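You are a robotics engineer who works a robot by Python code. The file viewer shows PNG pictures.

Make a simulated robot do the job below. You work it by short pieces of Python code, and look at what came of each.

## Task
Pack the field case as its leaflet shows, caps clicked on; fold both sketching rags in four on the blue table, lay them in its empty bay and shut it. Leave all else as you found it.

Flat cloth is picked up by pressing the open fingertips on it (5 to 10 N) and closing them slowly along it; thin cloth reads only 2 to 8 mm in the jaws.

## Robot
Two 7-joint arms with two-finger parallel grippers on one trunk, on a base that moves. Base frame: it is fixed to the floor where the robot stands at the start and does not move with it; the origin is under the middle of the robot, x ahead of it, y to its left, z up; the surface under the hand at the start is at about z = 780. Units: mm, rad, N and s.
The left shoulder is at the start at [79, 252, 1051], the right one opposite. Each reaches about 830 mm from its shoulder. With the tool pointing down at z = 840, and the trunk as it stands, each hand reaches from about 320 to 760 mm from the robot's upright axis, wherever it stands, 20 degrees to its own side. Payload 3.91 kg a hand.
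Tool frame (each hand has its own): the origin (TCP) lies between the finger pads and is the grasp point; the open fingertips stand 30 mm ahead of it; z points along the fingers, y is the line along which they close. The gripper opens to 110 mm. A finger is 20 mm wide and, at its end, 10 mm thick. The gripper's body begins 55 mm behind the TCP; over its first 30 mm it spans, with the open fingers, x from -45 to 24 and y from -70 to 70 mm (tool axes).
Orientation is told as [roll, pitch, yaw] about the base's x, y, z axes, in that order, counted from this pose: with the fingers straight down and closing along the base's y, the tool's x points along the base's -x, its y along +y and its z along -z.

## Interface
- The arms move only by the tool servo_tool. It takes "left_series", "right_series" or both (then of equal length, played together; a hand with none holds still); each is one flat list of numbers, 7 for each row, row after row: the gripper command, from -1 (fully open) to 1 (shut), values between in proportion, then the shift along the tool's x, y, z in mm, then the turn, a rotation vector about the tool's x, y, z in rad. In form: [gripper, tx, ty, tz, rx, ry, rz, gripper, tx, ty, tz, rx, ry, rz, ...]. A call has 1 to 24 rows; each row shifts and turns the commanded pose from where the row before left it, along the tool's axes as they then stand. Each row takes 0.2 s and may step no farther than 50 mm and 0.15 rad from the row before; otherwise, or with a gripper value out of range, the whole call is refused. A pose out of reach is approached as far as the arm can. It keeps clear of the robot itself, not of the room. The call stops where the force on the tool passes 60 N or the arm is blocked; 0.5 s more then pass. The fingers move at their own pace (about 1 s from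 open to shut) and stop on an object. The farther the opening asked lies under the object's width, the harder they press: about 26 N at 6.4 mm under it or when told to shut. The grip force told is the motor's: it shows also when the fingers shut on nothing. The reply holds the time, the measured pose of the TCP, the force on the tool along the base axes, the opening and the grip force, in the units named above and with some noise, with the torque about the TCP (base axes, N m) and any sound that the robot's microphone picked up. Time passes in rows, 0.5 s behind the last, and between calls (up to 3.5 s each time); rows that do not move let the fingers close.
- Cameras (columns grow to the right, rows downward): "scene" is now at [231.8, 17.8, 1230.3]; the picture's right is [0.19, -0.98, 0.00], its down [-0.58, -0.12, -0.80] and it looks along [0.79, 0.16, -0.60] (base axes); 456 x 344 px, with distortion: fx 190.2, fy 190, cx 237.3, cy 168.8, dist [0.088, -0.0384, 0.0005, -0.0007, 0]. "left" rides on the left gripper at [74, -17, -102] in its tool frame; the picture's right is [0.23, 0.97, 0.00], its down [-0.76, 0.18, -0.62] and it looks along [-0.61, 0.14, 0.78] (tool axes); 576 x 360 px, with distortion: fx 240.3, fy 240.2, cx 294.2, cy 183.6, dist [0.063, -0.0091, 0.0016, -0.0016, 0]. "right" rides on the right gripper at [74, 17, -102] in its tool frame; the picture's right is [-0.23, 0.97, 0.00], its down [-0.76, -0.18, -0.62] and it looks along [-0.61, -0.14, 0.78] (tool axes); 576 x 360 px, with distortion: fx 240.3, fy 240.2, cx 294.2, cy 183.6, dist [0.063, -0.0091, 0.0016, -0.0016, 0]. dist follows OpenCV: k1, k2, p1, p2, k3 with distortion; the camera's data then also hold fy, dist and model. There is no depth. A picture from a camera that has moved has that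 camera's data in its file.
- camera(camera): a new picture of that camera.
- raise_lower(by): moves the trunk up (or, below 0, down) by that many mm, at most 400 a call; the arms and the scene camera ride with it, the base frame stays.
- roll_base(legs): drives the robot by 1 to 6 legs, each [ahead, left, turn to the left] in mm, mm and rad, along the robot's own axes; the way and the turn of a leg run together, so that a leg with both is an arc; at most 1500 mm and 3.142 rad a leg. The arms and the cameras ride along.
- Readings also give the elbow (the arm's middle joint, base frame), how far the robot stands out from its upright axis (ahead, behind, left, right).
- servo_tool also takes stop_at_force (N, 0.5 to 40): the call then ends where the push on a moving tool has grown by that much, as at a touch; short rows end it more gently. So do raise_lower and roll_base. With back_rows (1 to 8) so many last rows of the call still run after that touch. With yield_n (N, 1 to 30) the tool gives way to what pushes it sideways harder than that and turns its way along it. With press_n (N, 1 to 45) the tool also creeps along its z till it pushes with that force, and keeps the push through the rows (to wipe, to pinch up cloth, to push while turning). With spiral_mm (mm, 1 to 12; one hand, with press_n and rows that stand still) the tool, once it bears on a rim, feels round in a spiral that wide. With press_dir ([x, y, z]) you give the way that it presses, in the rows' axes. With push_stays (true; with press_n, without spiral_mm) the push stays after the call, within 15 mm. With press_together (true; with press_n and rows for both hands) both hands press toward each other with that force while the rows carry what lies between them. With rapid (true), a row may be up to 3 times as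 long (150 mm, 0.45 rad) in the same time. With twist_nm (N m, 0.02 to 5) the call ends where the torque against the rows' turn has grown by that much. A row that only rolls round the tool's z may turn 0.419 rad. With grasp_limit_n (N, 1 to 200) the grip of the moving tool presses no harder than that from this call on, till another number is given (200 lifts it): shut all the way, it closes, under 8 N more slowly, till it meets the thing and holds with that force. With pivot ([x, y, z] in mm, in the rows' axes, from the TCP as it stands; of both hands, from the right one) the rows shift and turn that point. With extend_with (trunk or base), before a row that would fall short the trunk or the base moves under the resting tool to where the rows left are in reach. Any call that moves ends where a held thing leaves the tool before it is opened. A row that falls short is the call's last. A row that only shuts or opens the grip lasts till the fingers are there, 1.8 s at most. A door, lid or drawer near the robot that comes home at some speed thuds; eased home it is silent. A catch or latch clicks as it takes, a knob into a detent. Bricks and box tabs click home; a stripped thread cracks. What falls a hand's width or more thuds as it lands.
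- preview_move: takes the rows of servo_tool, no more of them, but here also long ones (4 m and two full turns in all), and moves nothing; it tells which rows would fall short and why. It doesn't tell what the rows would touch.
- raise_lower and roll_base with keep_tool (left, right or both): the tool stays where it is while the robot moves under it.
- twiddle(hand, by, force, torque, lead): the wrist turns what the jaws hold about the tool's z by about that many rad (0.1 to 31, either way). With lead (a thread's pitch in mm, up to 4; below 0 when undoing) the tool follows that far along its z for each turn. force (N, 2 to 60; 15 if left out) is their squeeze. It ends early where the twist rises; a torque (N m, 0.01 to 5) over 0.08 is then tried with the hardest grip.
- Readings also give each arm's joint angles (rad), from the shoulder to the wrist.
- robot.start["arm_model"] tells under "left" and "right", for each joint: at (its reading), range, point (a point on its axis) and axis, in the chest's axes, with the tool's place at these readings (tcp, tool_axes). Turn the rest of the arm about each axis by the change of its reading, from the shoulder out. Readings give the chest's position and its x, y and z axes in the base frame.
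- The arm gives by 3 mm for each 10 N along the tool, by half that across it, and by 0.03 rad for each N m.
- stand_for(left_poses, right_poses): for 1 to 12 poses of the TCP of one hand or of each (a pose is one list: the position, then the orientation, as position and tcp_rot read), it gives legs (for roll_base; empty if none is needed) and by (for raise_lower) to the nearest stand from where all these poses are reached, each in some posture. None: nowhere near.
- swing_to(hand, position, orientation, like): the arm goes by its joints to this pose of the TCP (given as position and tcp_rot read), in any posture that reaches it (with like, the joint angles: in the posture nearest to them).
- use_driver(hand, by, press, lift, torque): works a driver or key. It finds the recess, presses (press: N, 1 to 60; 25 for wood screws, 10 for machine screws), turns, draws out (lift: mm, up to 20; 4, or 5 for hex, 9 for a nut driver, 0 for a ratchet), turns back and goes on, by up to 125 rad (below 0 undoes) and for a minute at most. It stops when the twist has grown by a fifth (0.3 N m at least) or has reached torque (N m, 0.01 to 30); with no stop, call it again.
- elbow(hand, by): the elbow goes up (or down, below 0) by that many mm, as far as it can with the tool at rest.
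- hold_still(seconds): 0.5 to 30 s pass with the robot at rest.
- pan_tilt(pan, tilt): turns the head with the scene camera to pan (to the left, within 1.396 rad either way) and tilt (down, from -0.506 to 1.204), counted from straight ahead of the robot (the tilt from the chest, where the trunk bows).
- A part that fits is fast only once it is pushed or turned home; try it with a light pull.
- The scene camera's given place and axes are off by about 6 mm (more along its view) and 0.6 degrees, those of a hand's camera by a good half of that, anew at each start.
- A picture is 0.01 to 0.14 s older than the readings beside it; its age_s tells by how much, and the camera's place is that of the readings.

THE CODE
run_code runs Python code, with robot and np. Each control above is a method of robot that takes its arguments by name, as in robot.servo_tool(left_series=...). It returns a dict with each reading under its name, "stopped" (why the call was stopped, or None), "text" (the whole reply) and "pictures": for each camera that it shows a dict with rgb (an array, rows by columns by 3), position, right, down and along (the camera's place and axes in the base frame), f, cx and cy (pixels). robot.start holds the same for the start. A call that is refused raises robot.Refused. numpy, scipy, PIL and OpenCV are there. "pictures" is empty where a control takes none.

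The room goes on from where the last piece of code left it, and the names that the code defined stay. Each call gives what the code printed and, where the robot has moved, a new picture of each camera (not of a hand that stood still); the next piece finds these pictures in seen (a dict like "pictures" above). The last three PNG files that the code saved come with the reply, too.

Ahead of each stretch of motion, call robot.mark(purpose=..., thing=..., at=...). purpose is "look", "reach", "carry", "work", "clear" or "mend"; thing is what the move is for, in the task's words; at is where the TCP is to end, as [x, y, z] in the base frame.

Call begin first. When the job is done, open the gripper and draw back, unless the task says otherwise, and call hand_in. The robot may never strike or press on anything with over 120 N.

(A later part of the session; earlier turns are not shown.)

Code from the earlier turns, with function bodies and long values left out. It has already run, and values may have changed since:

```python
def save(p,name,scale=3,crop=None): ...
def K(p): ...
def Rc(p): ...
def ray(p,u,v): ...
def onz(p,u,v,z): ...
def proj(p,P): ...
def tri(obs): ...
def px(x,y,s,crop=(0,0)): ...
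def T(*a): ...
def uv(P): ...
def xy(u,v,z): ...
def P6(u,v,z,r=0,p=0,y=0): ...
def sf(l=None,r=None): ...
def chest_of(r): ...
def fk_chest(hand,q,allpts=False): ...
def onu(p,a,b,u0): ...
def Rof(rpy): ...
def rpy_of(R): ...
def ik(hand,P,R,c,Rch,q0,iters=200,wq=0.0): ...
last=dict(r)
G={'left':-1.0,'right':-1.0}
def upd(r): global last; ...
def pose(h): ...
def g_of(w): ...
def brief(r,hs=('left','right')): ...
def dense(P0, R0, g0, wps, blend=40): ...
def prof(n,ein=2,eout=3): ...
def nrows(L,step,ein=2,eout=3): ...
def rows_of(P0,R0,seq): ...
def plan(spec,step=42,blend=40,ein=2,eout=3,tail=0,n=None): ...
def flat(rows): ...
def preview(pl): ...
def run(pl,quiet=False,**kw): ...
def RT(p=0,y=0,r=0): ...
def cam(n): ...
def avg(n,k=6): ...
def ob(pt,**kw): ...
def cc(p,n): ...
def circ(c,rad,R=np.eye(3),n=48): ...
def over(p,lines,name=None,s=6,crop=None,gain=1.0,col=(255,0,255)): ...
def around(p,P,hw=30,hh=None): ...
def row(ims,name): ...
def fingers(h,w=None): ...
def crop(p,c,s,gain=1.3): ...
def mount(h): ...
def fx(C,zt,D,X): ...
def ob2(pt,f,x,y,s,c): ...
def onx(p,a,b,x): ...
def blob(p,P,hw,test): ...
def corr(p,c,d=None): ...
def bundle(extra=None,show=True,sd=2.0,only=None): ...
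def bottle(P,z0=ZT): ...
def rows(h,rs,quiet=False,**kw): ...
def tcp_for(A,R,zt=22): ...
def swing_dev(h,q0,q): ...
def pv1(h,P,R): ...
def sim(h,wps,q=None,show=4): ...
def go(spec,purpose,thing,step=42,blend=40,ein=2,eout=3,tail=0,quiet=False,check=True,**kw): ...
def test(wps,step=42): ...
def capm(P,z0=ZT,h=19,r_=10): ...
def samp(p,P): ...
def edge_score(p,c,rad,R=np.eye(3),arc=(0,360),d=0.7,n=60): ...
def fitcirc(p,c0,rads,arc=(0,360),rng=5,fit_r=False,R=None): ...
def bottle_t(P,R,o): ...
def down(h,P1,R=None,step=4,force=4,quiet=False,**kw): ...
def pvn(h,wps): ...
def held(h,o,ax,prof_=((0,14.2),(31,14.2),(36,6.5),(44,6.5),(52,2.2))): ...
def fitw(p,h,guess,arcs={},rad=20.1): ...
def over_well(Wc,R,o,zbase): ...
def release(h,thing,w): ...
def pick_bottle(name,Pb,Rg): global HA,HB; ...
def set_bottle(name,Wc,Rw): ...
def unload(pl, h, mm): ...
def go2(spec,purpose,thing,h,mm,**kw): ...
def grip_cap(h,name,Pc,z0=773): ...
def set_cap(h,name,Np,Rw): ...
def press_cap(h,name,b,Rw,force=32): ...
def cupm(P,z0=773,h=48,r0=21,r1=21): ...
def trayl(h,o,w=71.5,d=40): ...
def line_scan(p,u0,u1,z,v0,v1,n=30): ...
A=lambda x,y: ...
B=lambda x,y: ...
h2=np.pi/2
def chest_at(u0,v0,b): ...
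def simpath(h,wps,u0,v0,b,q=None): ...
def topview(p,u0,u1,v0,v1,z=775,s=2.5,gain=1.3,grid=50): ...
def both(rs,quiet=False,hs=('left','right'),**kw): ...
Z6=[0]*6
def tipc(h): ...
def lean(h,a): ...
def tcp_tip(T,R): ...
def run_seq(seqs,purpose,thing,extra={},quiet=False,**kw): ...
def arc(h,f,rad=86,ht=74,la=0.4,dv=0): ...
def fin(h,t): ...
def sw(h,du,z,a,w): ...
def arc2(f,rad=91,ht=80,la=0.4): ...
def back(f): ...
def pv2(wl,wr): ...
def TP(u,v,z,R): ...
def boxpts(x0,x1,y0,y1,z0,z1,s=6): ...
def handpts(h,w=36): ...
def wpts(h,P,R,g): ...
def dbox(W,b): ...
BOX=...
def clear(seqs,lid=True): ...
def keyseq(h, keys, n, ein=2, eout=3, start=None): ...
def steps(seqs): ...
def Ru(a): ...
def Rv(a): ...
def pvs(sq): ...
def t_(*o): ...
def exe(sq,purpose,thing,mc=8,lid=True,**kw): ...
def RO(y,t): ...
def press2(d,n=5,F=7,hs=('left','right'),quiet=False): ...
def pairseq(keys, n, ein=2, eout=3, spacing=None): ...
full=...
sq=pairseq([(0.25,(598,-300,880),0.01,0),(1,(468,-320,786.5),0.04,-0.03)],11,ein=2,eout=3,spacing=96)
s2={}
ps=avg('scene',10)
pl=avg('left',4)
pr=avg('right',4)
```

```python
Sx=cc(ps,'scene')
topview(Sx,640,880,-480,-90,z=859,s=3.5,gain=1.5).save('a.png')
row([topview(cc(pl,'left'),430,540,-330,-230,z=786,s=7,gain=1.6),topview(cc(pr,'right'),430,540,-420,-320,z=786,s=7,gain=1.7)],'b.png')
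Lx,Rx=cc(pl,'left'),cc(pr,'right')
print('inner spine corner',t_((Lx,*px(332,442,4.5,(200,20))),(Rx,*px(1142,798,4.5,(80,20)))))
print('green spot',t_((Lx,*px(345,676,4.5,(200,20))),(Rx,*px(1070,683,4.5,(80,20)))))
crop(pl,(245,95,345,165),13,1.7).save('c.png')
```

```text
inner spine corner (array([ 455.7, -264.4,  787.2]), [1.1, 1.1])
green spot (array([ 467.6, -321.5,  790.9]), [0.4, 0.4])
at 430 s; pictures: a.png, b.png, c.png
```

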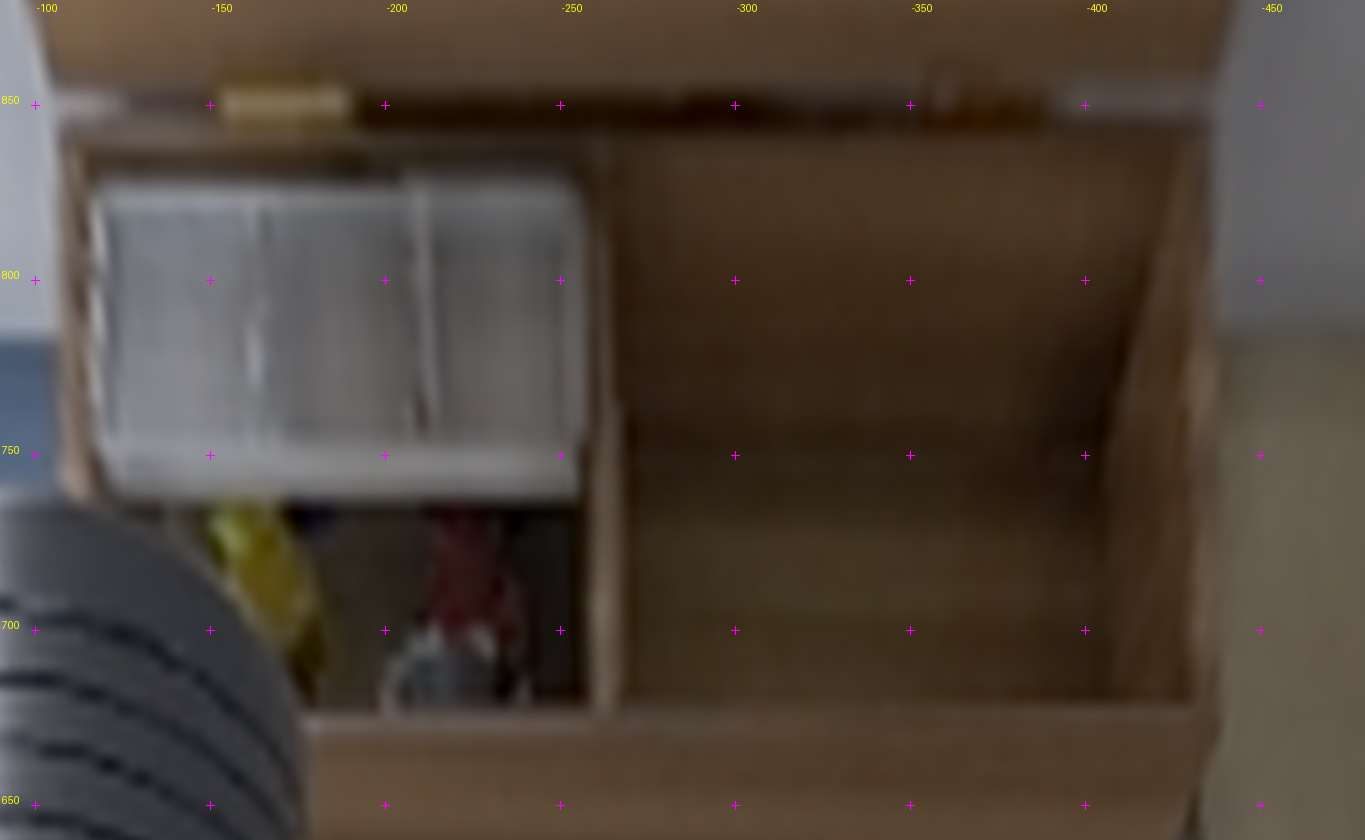

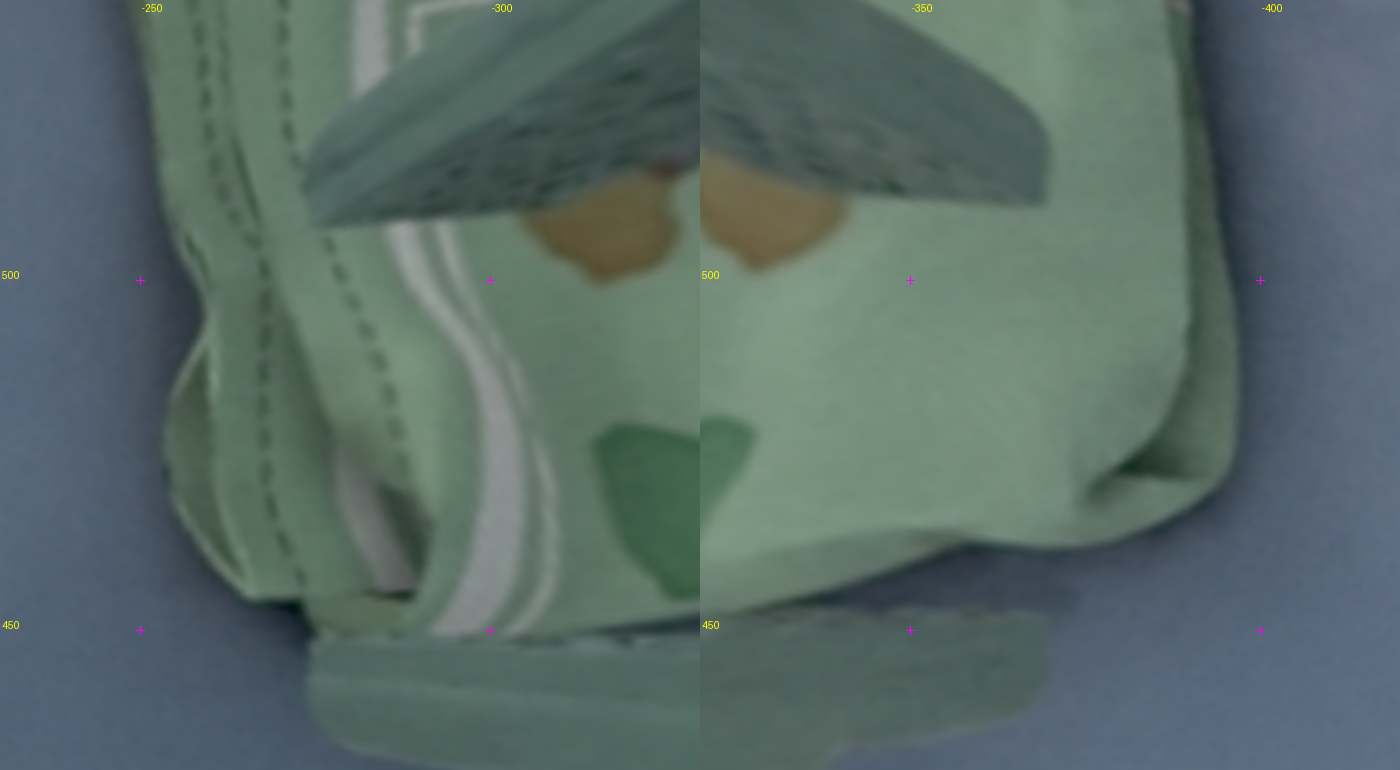

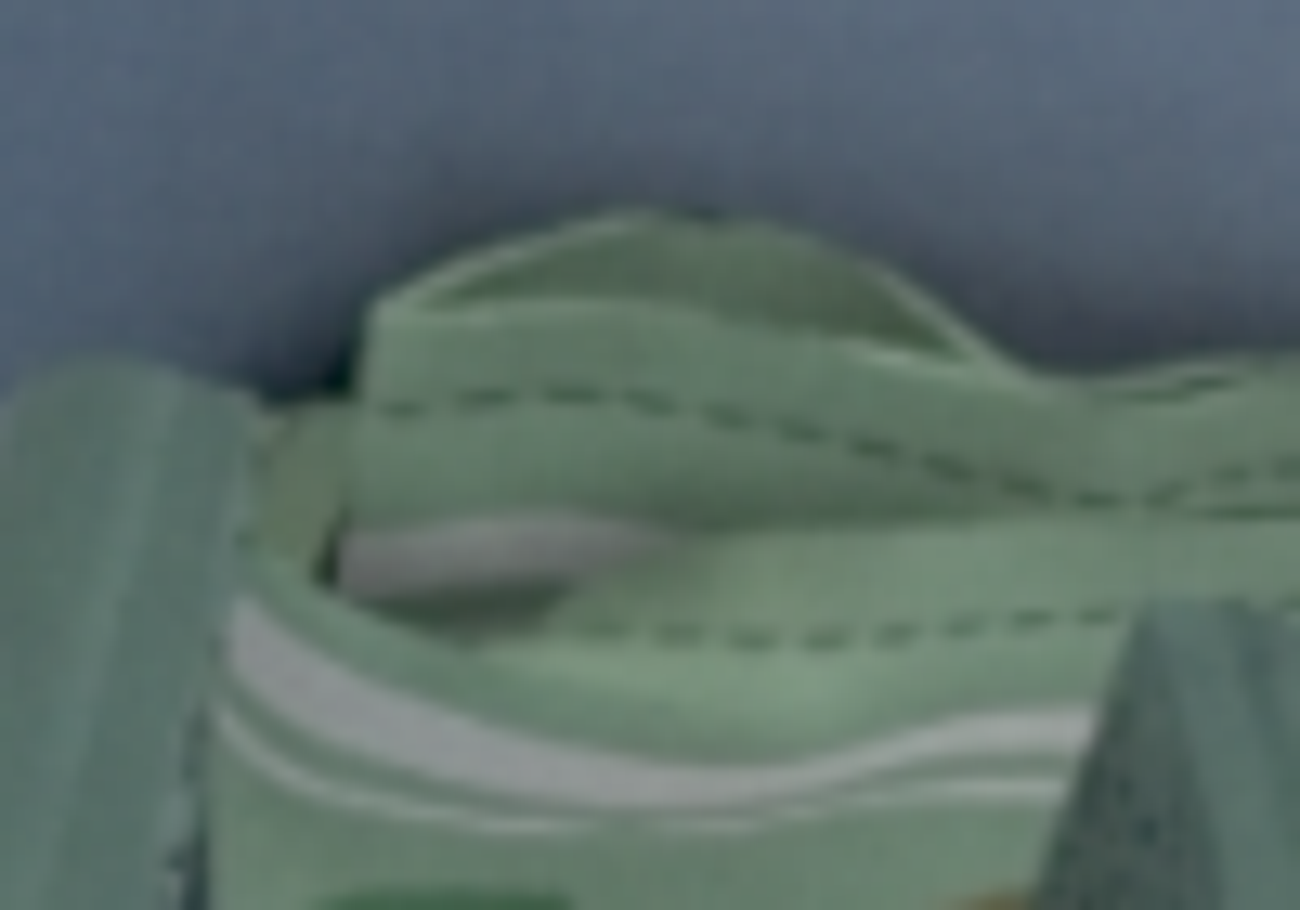

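```python
BOX.update({'front':(670,680,-440,-108,770,860),'rightw':(670,848,-440,-430,770,860),'back':(837,848,-440,-108,770,860),'leftpart':(670,848,-268,-108,770,860),'floor':(670,848,-440,-108,760,781)})
RLc=RO(-h2+0.05,0.11);RRc=RO(h2+0.05,0.11)
sq={'left':keyseq('left',[(0.55,(466,-262,815),RLc,36),(1,(466,-264,794),None,36)],7,ein=1,eout=2),
    'right':keyseq('right',[(0.55,(474,-375,818),RRc,38),(1,(475,-373,800),None,38)],7,ein=1,eout=2)}
r=exe(sq,'reach','green sketching rag')
pl=avg('left',4);pr=avg('right',4)
row([crop(pl,(230,90,370,200),6,1.7),crop(pr,(230,90,370,200),6,1.7)],'a.png')
row([topview(cc(pl,'left'),430,540,-330,-230,z=786,s=7,gain=1.6),topview(cc(pr,'right'),430,540,-420,-320,z=786,s=7,gain=1.7)],'b.png')
```

```text
{'hands': (26.5, 5)} {'left': (12.2, 0.049), 'right': (14.3, 0.049)}
t=431.7 stopped=None
 left uvz=[ 465.7 -259.6  823. ] rot=[-0.002, -0.103, -1.528] F=[-0.1, 0.1, 0.2] w=36.3 gf=0.1 q=[1.76, 0.38, -1.68, 1.98, 1.24, -1.38, 0.1]
 right uvz=[ 474.8 -376.   829.8] rot=[0.002, -0.106, 1.619] F=[-0.4, 0.1, 0.3] w=39.1 gf=0.0 q=[1.96, 0.57, -1.88, 2.08, 1.35, -1.19, -0.07]
 left joints allow a turn about the tool's z of: [3.142, -3.316] | right joints allow a turn about the tool's z of: [3.142, -2.967]
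at 432 s; pictures: scene, right, left, a.png, b.png
```

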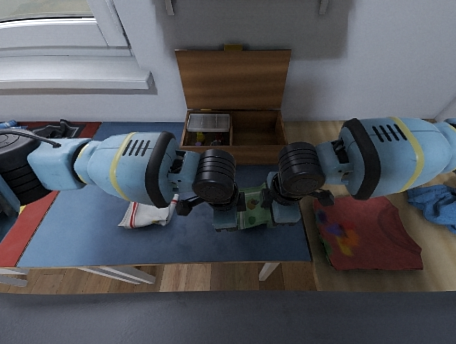

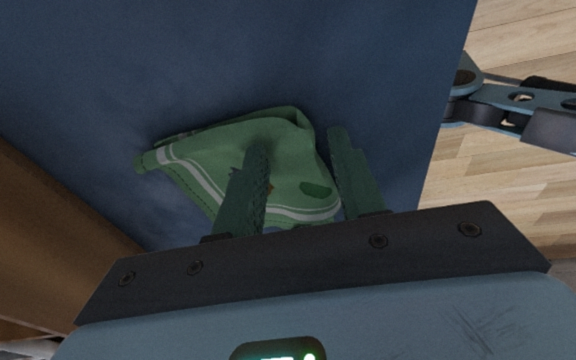

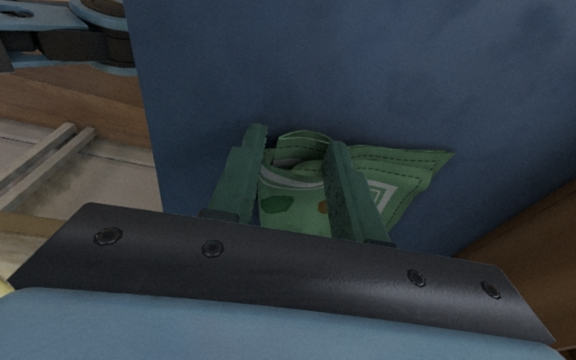

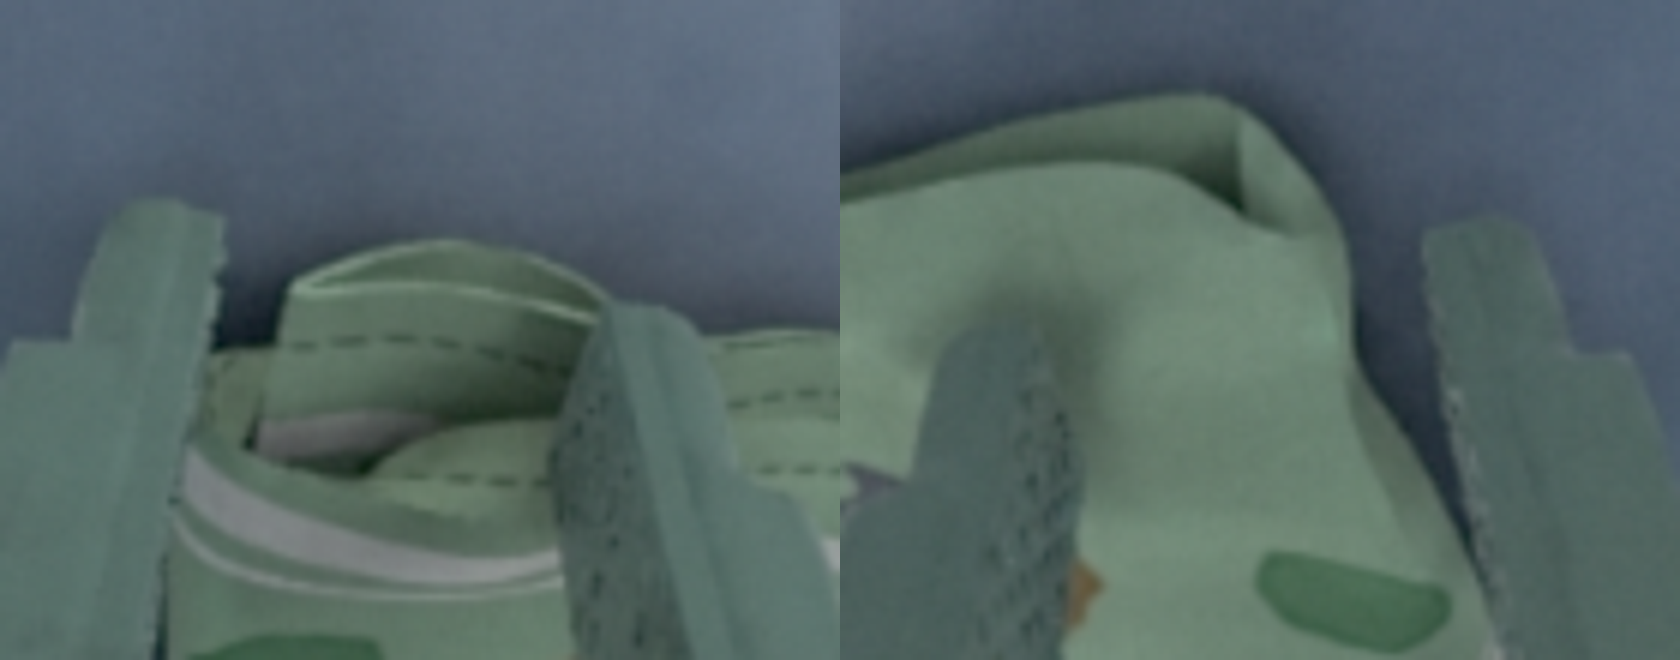

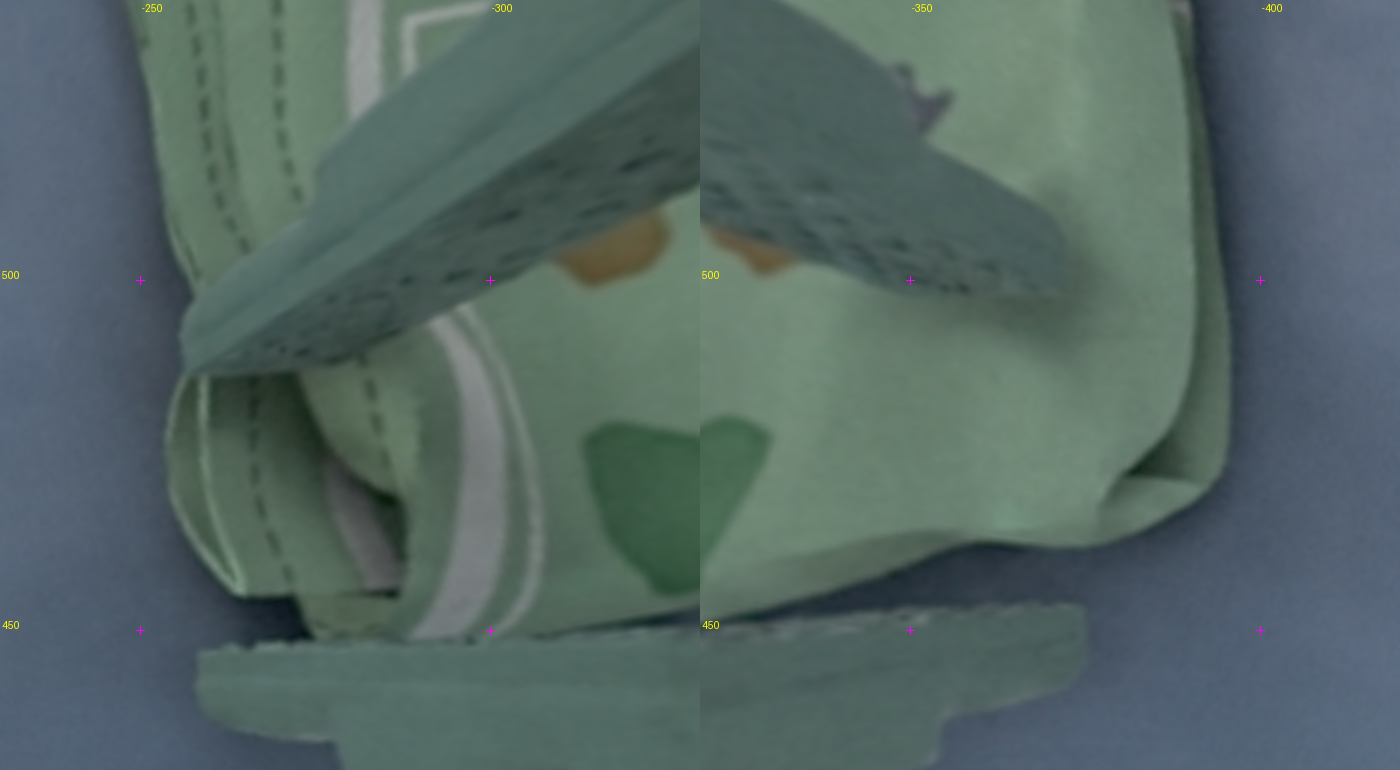

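```python
robot.mark(purpose='reach',thing='green sketching rag',at=[float(a) for a in pose('left')[0]-[0,0,14]])
r=press2({'left':(0,-3,-7),'right':(1,0,-12)},n=6,F=6)
r=both([[g_of(w)]+Z6 for w in(30,24,18,12,4)],press_n=6)
print(uv(tipc('left')),uv(tipc('right')))
pl=avg('left',4);pr=avg('right',4)
row([crop(pl,(230,90,420,200),4.5,1.7),crop(pr,(160,90,350,200),4.5,1.7)],'a.png')
```

```text
t=433.2 stopped=None
 left uvz=[ 465.8 -263.9  809. ] rot=[0.002, -0.105, -1.527] F=[-0.2, 1.1, 4.4] w=36.3 gf=0.2 q=[1.74, 0.36, -1.7, 1.95, 1.21, -1.36, 0.1]
 right uvz=[ 475.6 -374.6  808. ] rot=[-0.003, -0.106, 1.619] F=[-0.5, -1.4, 7.4] w=39.1 gf=0.1 q=[1.91, 0.56, -1.9, 2.05, 1.29, -1.17, -0.07]
 left joints allow a turn about the tool's z of: [3.142, -3.316] | right joints allow a turn about the tool's z of: [3.142, -2.967]
[array([ 466. , -267. ,  779.2]), array([ 475.5, -371.4,  778.2])]
t=435.2 stopped=None
 left uvz=[ 465.4 -264.4  809.1] rot=[0.0, -0.11, -1.526] F=[-0.4, -1.0, 4.9] w=4.2 gf=7.5 q=[1.73, 0.36, -1.7, 1.95, 1.21, -1.36, 0.1]
 right uvz=[ 476.3 -374.5  810. ] rot=[-0.002, -0.108, 1.62] F=[0.1, -1.1, 8.1] w=6.1 gf=10.3 q=[1.92, 0.56, -1.9, 2.05, 1.3, -1.17, -0.08]
 left joints allow a turn about the tool's z of: [3.142, -3.316] | right joints allow a turn about the tool's z of: [3.142, -2.967]
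[ 465.6 -267.7  779.3] [ 476.2 -371.3  780.2]
at 435 s; pictures: scene, right, left, a.png
```

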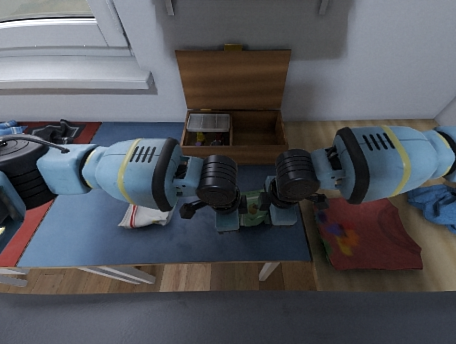

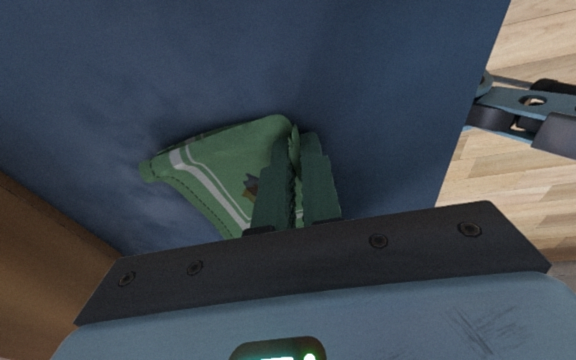

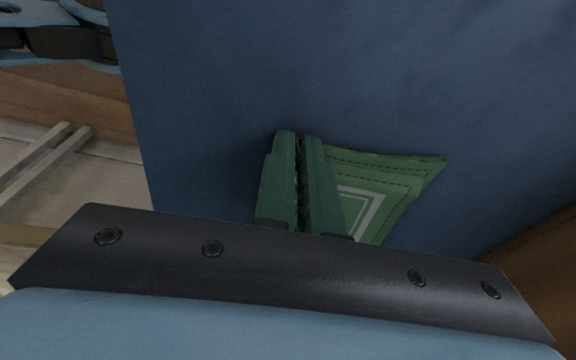

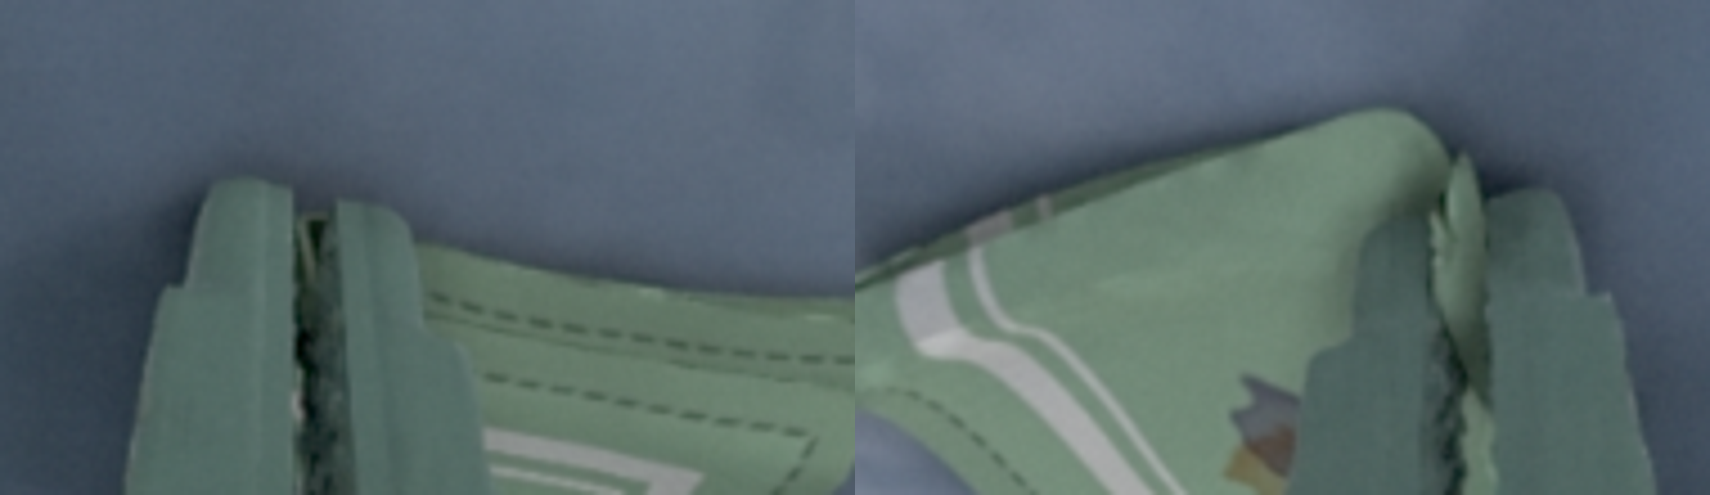

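```python
import inspect
ps=avg('scene',3);pl_=avg('left',3);pr_=avg('right',3)
crop(cc(ps,'scene'),(0,0,456,344),2.5,1.0).save('s.png')
crop(cc(pl_,'left'),(0,0,576,360),2,1.0).save('l.png')
crop(cc(pr_,'right'),(0,0,576,360),2,1.0).save('r.png')
```

```text
at 435 s; pictures: s.png, l.png, r.png
```

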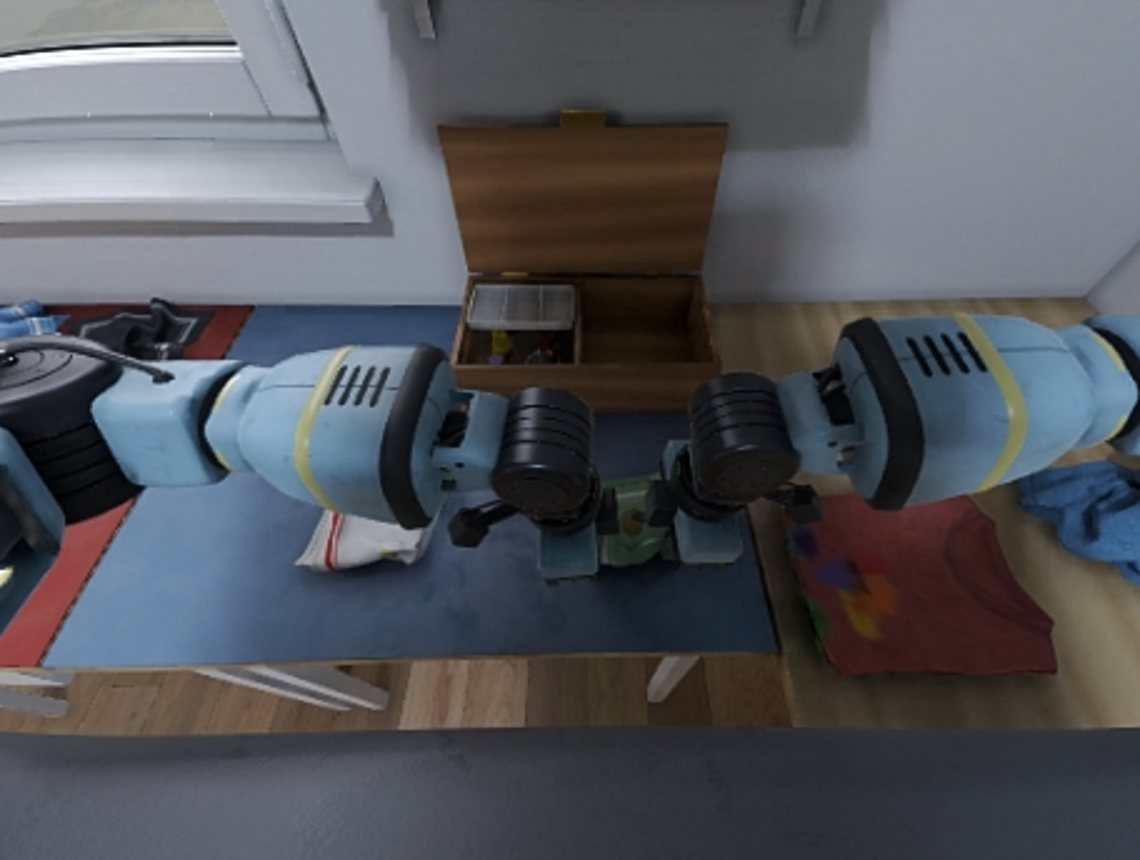

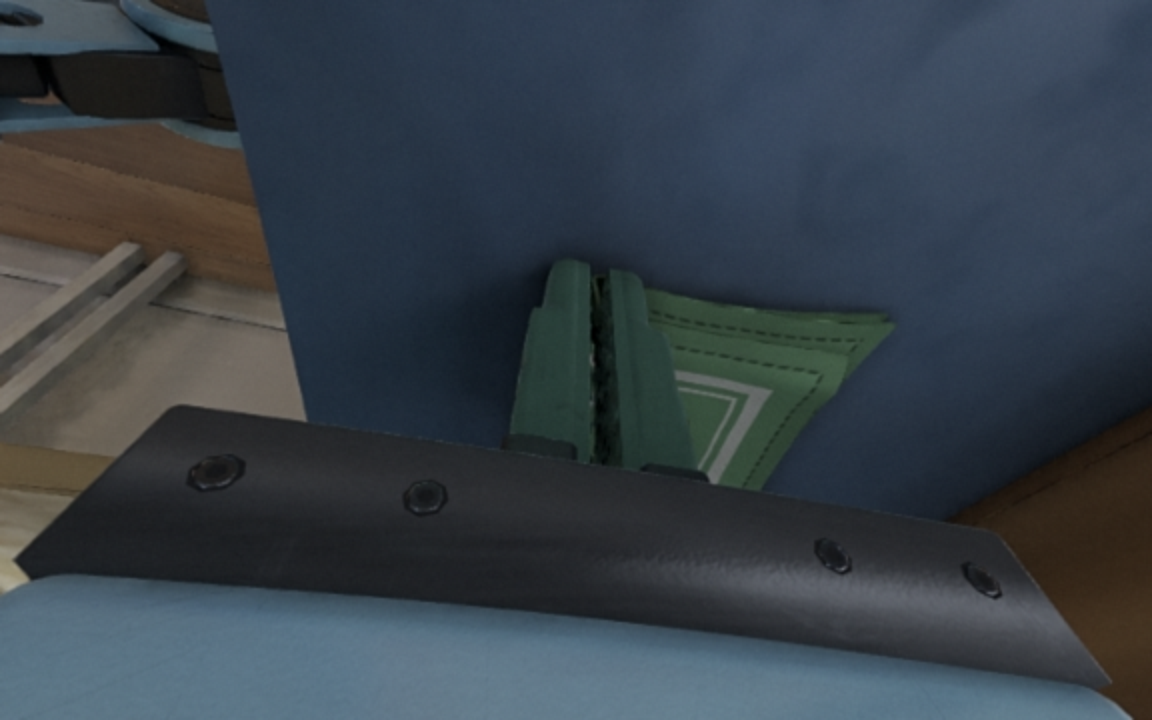

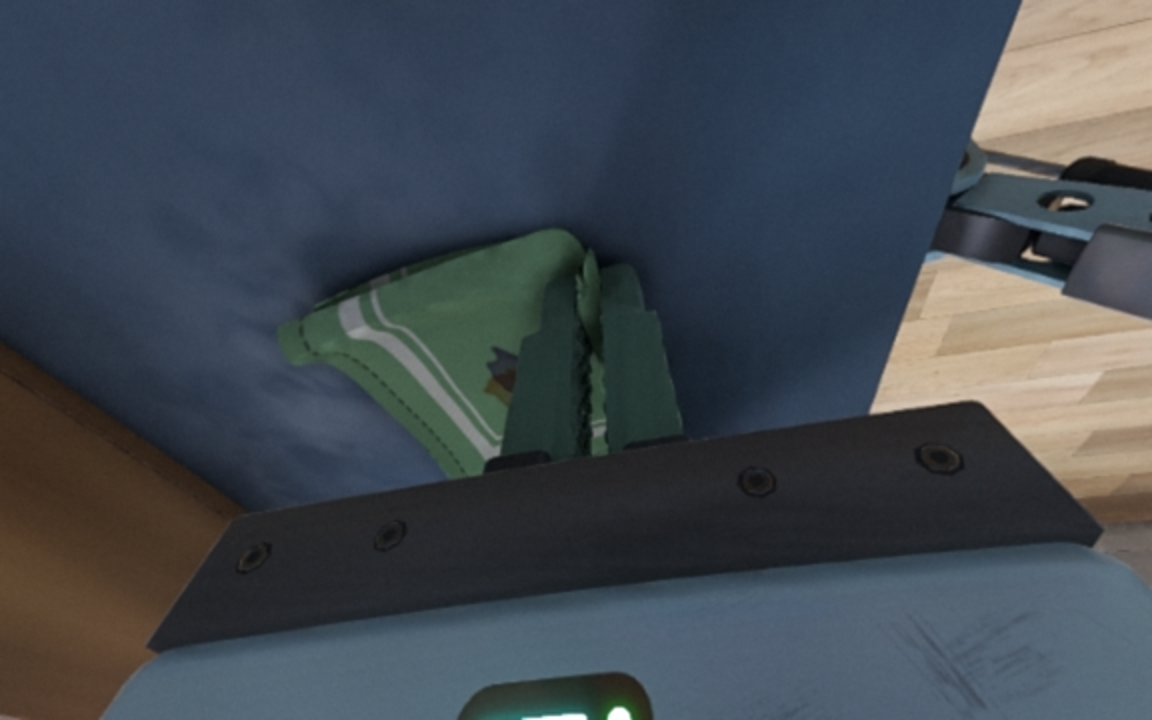

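```python
robot.mark(purpose='carry',thing='green sketching rag',at=[float(a) for a in pose('left')[0]+np.array([0,0,48])])
G['left']=1.0;G['right']=1.0
r=both([[1]+Z6])
sq=pairseq([(1,(480,-319,828),0,-0.08)],5,1,1)
r=exe(sq,'carry','green sketching rag',extra={'left':3,'right':3})
pl_=avg('left',3);pr_=avg('right',3);ps=avg('scene',3)
row([crop(cc(pl_,'left'),(200,60,520,300),2.5,1.3),crop(cc(pr_,'right'),(80,60,400,300),2.5,1.3)],'h.png')
crop(cc(ps,'scene'),(190,150,320,260),7,1.3).save('s.png')
```

```text
t=440.4 stopped=None
 left uvz=[ 465.5 -264.3  809.1] rot=[0.0, -0.112, -1.526] F=[-0.4, -1.1, 4.9] w=4.2 gf=7.6 q=[1.73, 0.36, -1.7, 1.95, 1.21, -1.35, 0.1]
 right uvz=[ 476.3 -374.4  810. ] rot=[0.0, -0.108, 1.62] F=[0.0, -1.0, 8.0] w=6.1 gf=9.9 q=[1.92, 0.56, -1.9, 2.05, 1.3, -1.17, -0.08]
 left joints allow a turn about the tool's z of: [3.142, -3.316] | right joints allow a turn about the tool's z of: [3.142, -2.967]
mid [ 470.4 -317.9  778. ] half [-2.2 46.3 -2.2] angle 1.619
{'hands': (20.5, 0)} {'left': (12.6, 0.02), 'right': (12.6, 0.02)}
t=442.4 stopped=None
 left uvz=[ 473.  -265.2  859.3] rot=[0.08, -0.11, -1.534] F=[0.0, 0.1, 0.5] w=4.0 gf=7.6 q=[1.81, 0.37, -1.64, 2.03, 1.23, -1.44, 0.16]
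 right uvz=[ 483.  -375.9  858.7] rot=[-0.077, -0.105, 1.627] F=[-0.3, 0.4, -0.1] w=3.8 gf=26.2 q=[2.0, 0.59, -1.84, 2.14, 1.31, -1.24, -0.04]
 left joints allow a turn about the tool's z of: [3.142, -3.142] | right joints allow a turn about the tool's z of: [3.142, -2.967]
at 442 s; pictures: scene, right, left, h.png, s.png
```

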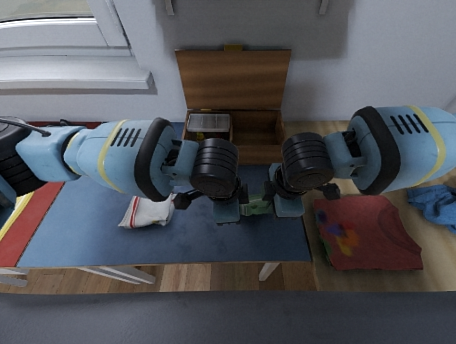

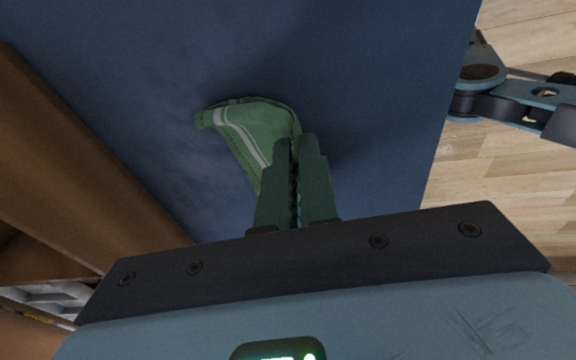

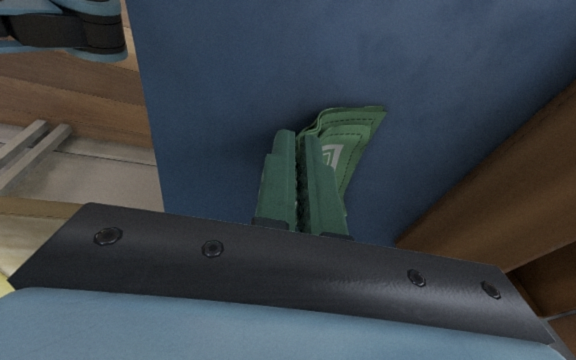

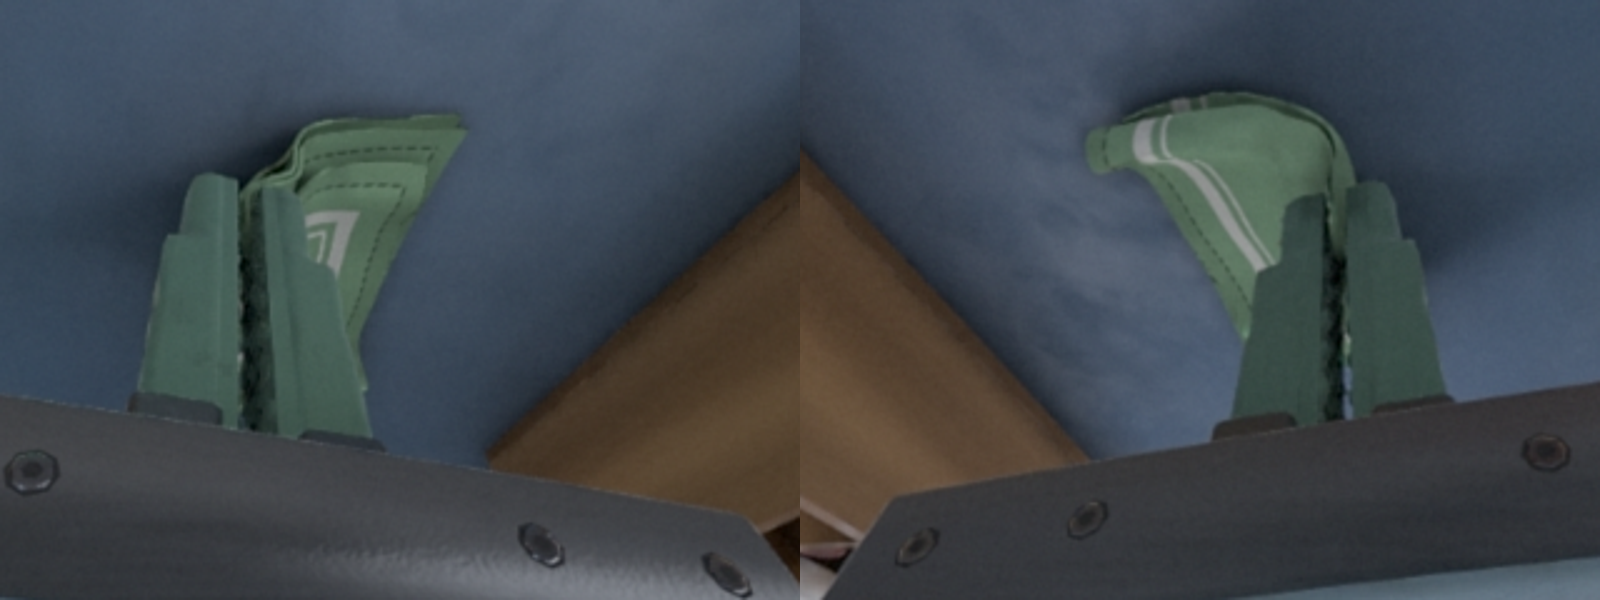

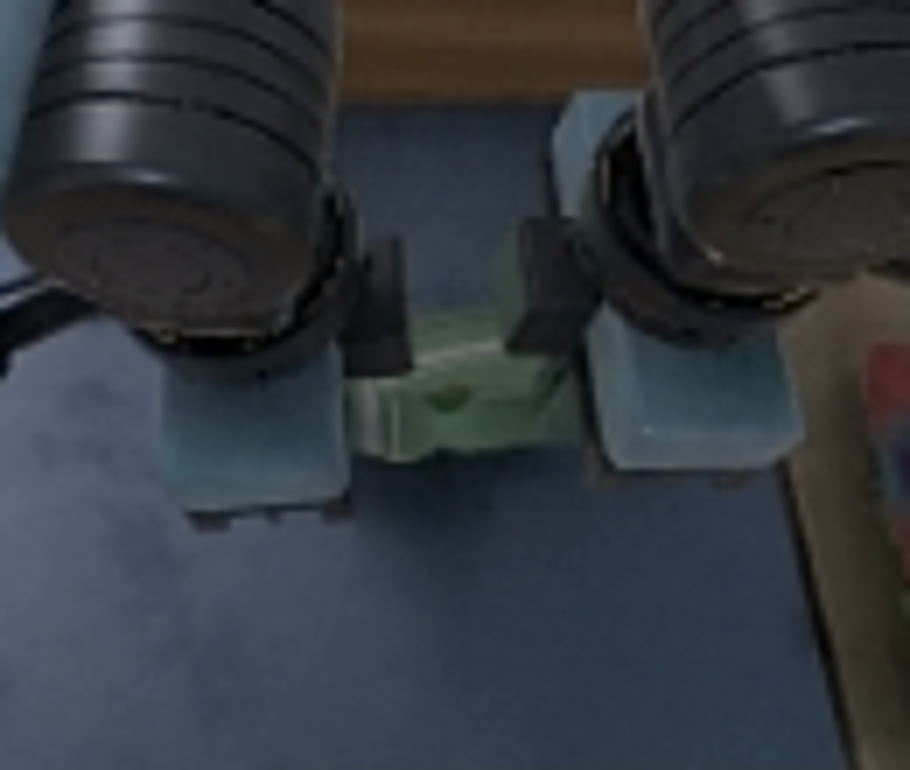

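```python
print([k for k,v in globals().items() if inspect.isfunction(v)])
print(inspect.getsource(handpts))
keys=[(0.25,(525,-326,925),-0.01,-0.22),(0.50,(640,-339,975),-0.03,-0.47),(0.63,(710,-343,968),-0.04,-0.52),(0.80,(775,-343,928),-0.045,-0.54),(1,(820,-343,893),-0.048,-0.52)]
sq=pairseq(keys,18,2,3)
print(clear(sq),steps(sq));print(pvs(sq))
for i in range(18):
    P,R,g=sq['left'][i];print(i,uv(P+R[:,2]*30),uv(P-R[:,2]*235))
print(last['left_elbow'] if 'left_elbow' in last else [k for k in last])
```

```text
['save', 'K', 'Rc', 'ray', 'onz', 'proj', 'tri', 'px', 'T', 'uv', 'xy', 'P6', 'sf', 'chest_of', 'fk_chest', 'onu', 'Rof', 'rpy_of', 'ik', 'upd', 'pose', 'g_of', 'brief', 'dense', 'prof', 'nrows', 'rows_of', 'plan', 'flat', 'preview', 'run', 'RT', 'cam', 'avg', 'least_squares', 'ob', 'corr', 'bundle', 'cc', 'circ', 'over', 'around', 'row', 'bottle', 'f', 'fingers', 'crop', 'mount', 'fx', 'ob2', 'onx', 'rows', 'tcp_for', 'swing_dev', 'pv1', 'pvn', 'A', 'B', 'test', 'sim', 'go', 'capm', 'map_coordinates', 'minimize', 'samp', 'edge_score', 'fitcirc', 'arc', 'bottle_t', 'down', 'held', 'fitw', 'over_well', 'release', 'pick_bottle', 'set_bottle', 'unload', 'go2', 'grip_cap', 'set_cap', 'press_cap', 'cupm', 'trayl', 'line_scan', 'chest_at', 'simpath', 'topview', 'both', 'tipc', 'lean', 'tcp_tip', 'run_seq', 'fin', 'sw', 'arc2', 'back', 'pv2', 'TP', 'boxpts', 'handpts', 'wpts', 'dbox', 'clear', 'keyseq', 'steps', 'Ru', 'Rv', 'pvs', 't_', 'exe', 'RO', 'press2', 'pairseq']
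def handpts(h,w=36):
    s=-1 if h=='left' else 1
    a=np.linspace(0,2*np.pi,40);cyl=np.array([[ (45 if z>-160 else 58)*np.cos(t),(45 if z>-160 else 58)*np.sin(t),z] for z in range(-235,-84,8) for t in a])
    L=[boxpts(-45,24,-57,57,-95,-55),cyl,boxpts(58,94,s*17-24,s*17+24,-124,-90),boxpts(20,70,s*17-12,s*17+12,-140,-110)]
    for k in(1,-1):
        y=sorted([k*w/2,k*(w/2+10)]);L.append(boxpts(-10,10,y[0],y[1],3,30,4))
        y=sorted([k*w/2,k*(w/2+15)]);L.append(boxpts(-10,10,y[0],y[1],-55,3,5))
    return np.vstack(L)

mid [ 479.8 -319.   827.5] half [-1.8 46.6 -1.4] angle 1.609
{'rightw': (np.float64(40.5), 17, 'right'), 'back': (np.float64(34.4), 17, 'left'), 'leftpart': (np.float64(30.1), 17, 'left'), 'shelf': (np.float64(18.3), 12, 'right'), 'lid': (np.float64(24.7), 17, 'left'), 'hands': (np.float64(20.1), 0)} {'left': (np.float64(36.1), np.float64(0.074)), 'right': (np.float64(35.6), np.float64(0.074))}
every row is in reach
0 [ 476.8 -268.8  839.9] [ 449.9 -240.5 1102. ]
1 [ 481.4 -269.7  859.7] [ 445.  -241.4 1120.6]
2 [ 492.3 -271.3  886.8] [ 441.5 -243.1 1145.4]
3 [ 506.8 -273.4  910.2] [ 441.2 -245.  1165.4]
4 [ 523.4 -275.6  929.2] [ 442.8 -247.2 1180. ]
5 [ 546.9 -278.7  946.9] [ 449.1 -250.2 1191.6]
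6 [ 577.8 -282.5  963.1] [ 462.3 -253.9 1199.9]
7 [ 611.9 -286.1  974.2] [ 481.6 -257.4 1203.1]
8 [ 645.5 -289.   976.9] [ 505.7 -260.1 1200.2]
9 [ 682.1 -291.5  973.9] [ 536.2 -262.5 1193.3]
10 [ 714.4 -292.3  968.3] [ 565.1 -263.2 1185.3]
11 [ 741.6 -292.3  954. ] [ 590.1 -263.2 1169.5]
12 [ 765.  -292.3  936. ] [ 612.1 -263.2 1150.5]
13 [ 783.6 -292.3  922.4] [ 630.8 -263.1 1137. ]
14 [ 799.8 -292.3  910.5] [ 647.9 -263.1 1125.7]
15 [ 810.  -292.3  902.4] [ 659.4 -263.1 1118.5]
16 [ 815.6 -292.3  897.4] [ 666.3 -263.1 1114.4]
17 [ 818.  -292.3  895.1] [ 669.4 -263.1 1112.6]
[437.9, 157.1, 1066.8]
at 442 s; pictures: scene
```

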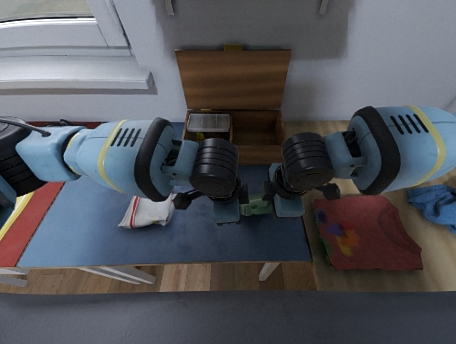

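```python
keys=[(0.25,(525,-326,925),-0.01,-0.24),(0.50,(640,-339,975),-0.03,-0.50),(0.63,(708,-343,968),-0.035,-0.58),(0.80,(772,-343,927),-0.038,-0.60),(1,(818,-343,895),-0.038,-0.54)]
sq=pairseq(keys,18,2,3)
r=exe(sq,'carry','green sketching rag')
pl_=avg('left',3);pr_=avg('right',3);ps=avg('scene',3)
row([crop(cc(pl_,'left'),(160,20,480,260),2.5,1.6),crop(cc(pr_,'right'),(120,20,440,260),2.5,1.6)],'h.png')
crop(cc(ps,'scene'),(170,60,330,200),6,1.5).save('s.png')
```

```text
mid [ 479.8 -319.   827.5] half [-1.8 46.6 -1.4] angle 1.609
{'rightw': (41.7, 17, 'right'), 'back': (37.3, 17, 'left'), 'leftpart': (31.6, 17, 'left'), 'shelf': (35.3, 13, 'right'), 'lid': (27.7, 17, 'left'), 'hands': (20.1, 0)} {'left': (34.5, 0.073), 'right': (34.2, 0.073)}
t=446.5 stopped=None
 left uvz=[ 798.6 -289.1  921.1] rot=[0.62, -0.093, -1.629] F=[-0.5, 0.5, 0.6] w=4.0 gf=6.6 q=[1.93, 0.04, -1.6, 0.96, 1.03, -1.04, -0.53]
 right uvz=[ 804.4 -398.8  921.8] rot=[-0.621, -0.079, 1.645] F=[0.3, -0.4, -0.5] w=3.8 gf=25.6 q=[2.04, 0.36, -1.78, 1.2, 1.18, -0.91, -0.59]
 left joints allow a turn about the tool's z of: [2.443, -2.618] | right joints allow a turn about the tool's z of: [4.538, -2.443]
at 447 s; pictures: scene, right, left, h.png, s.png
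```

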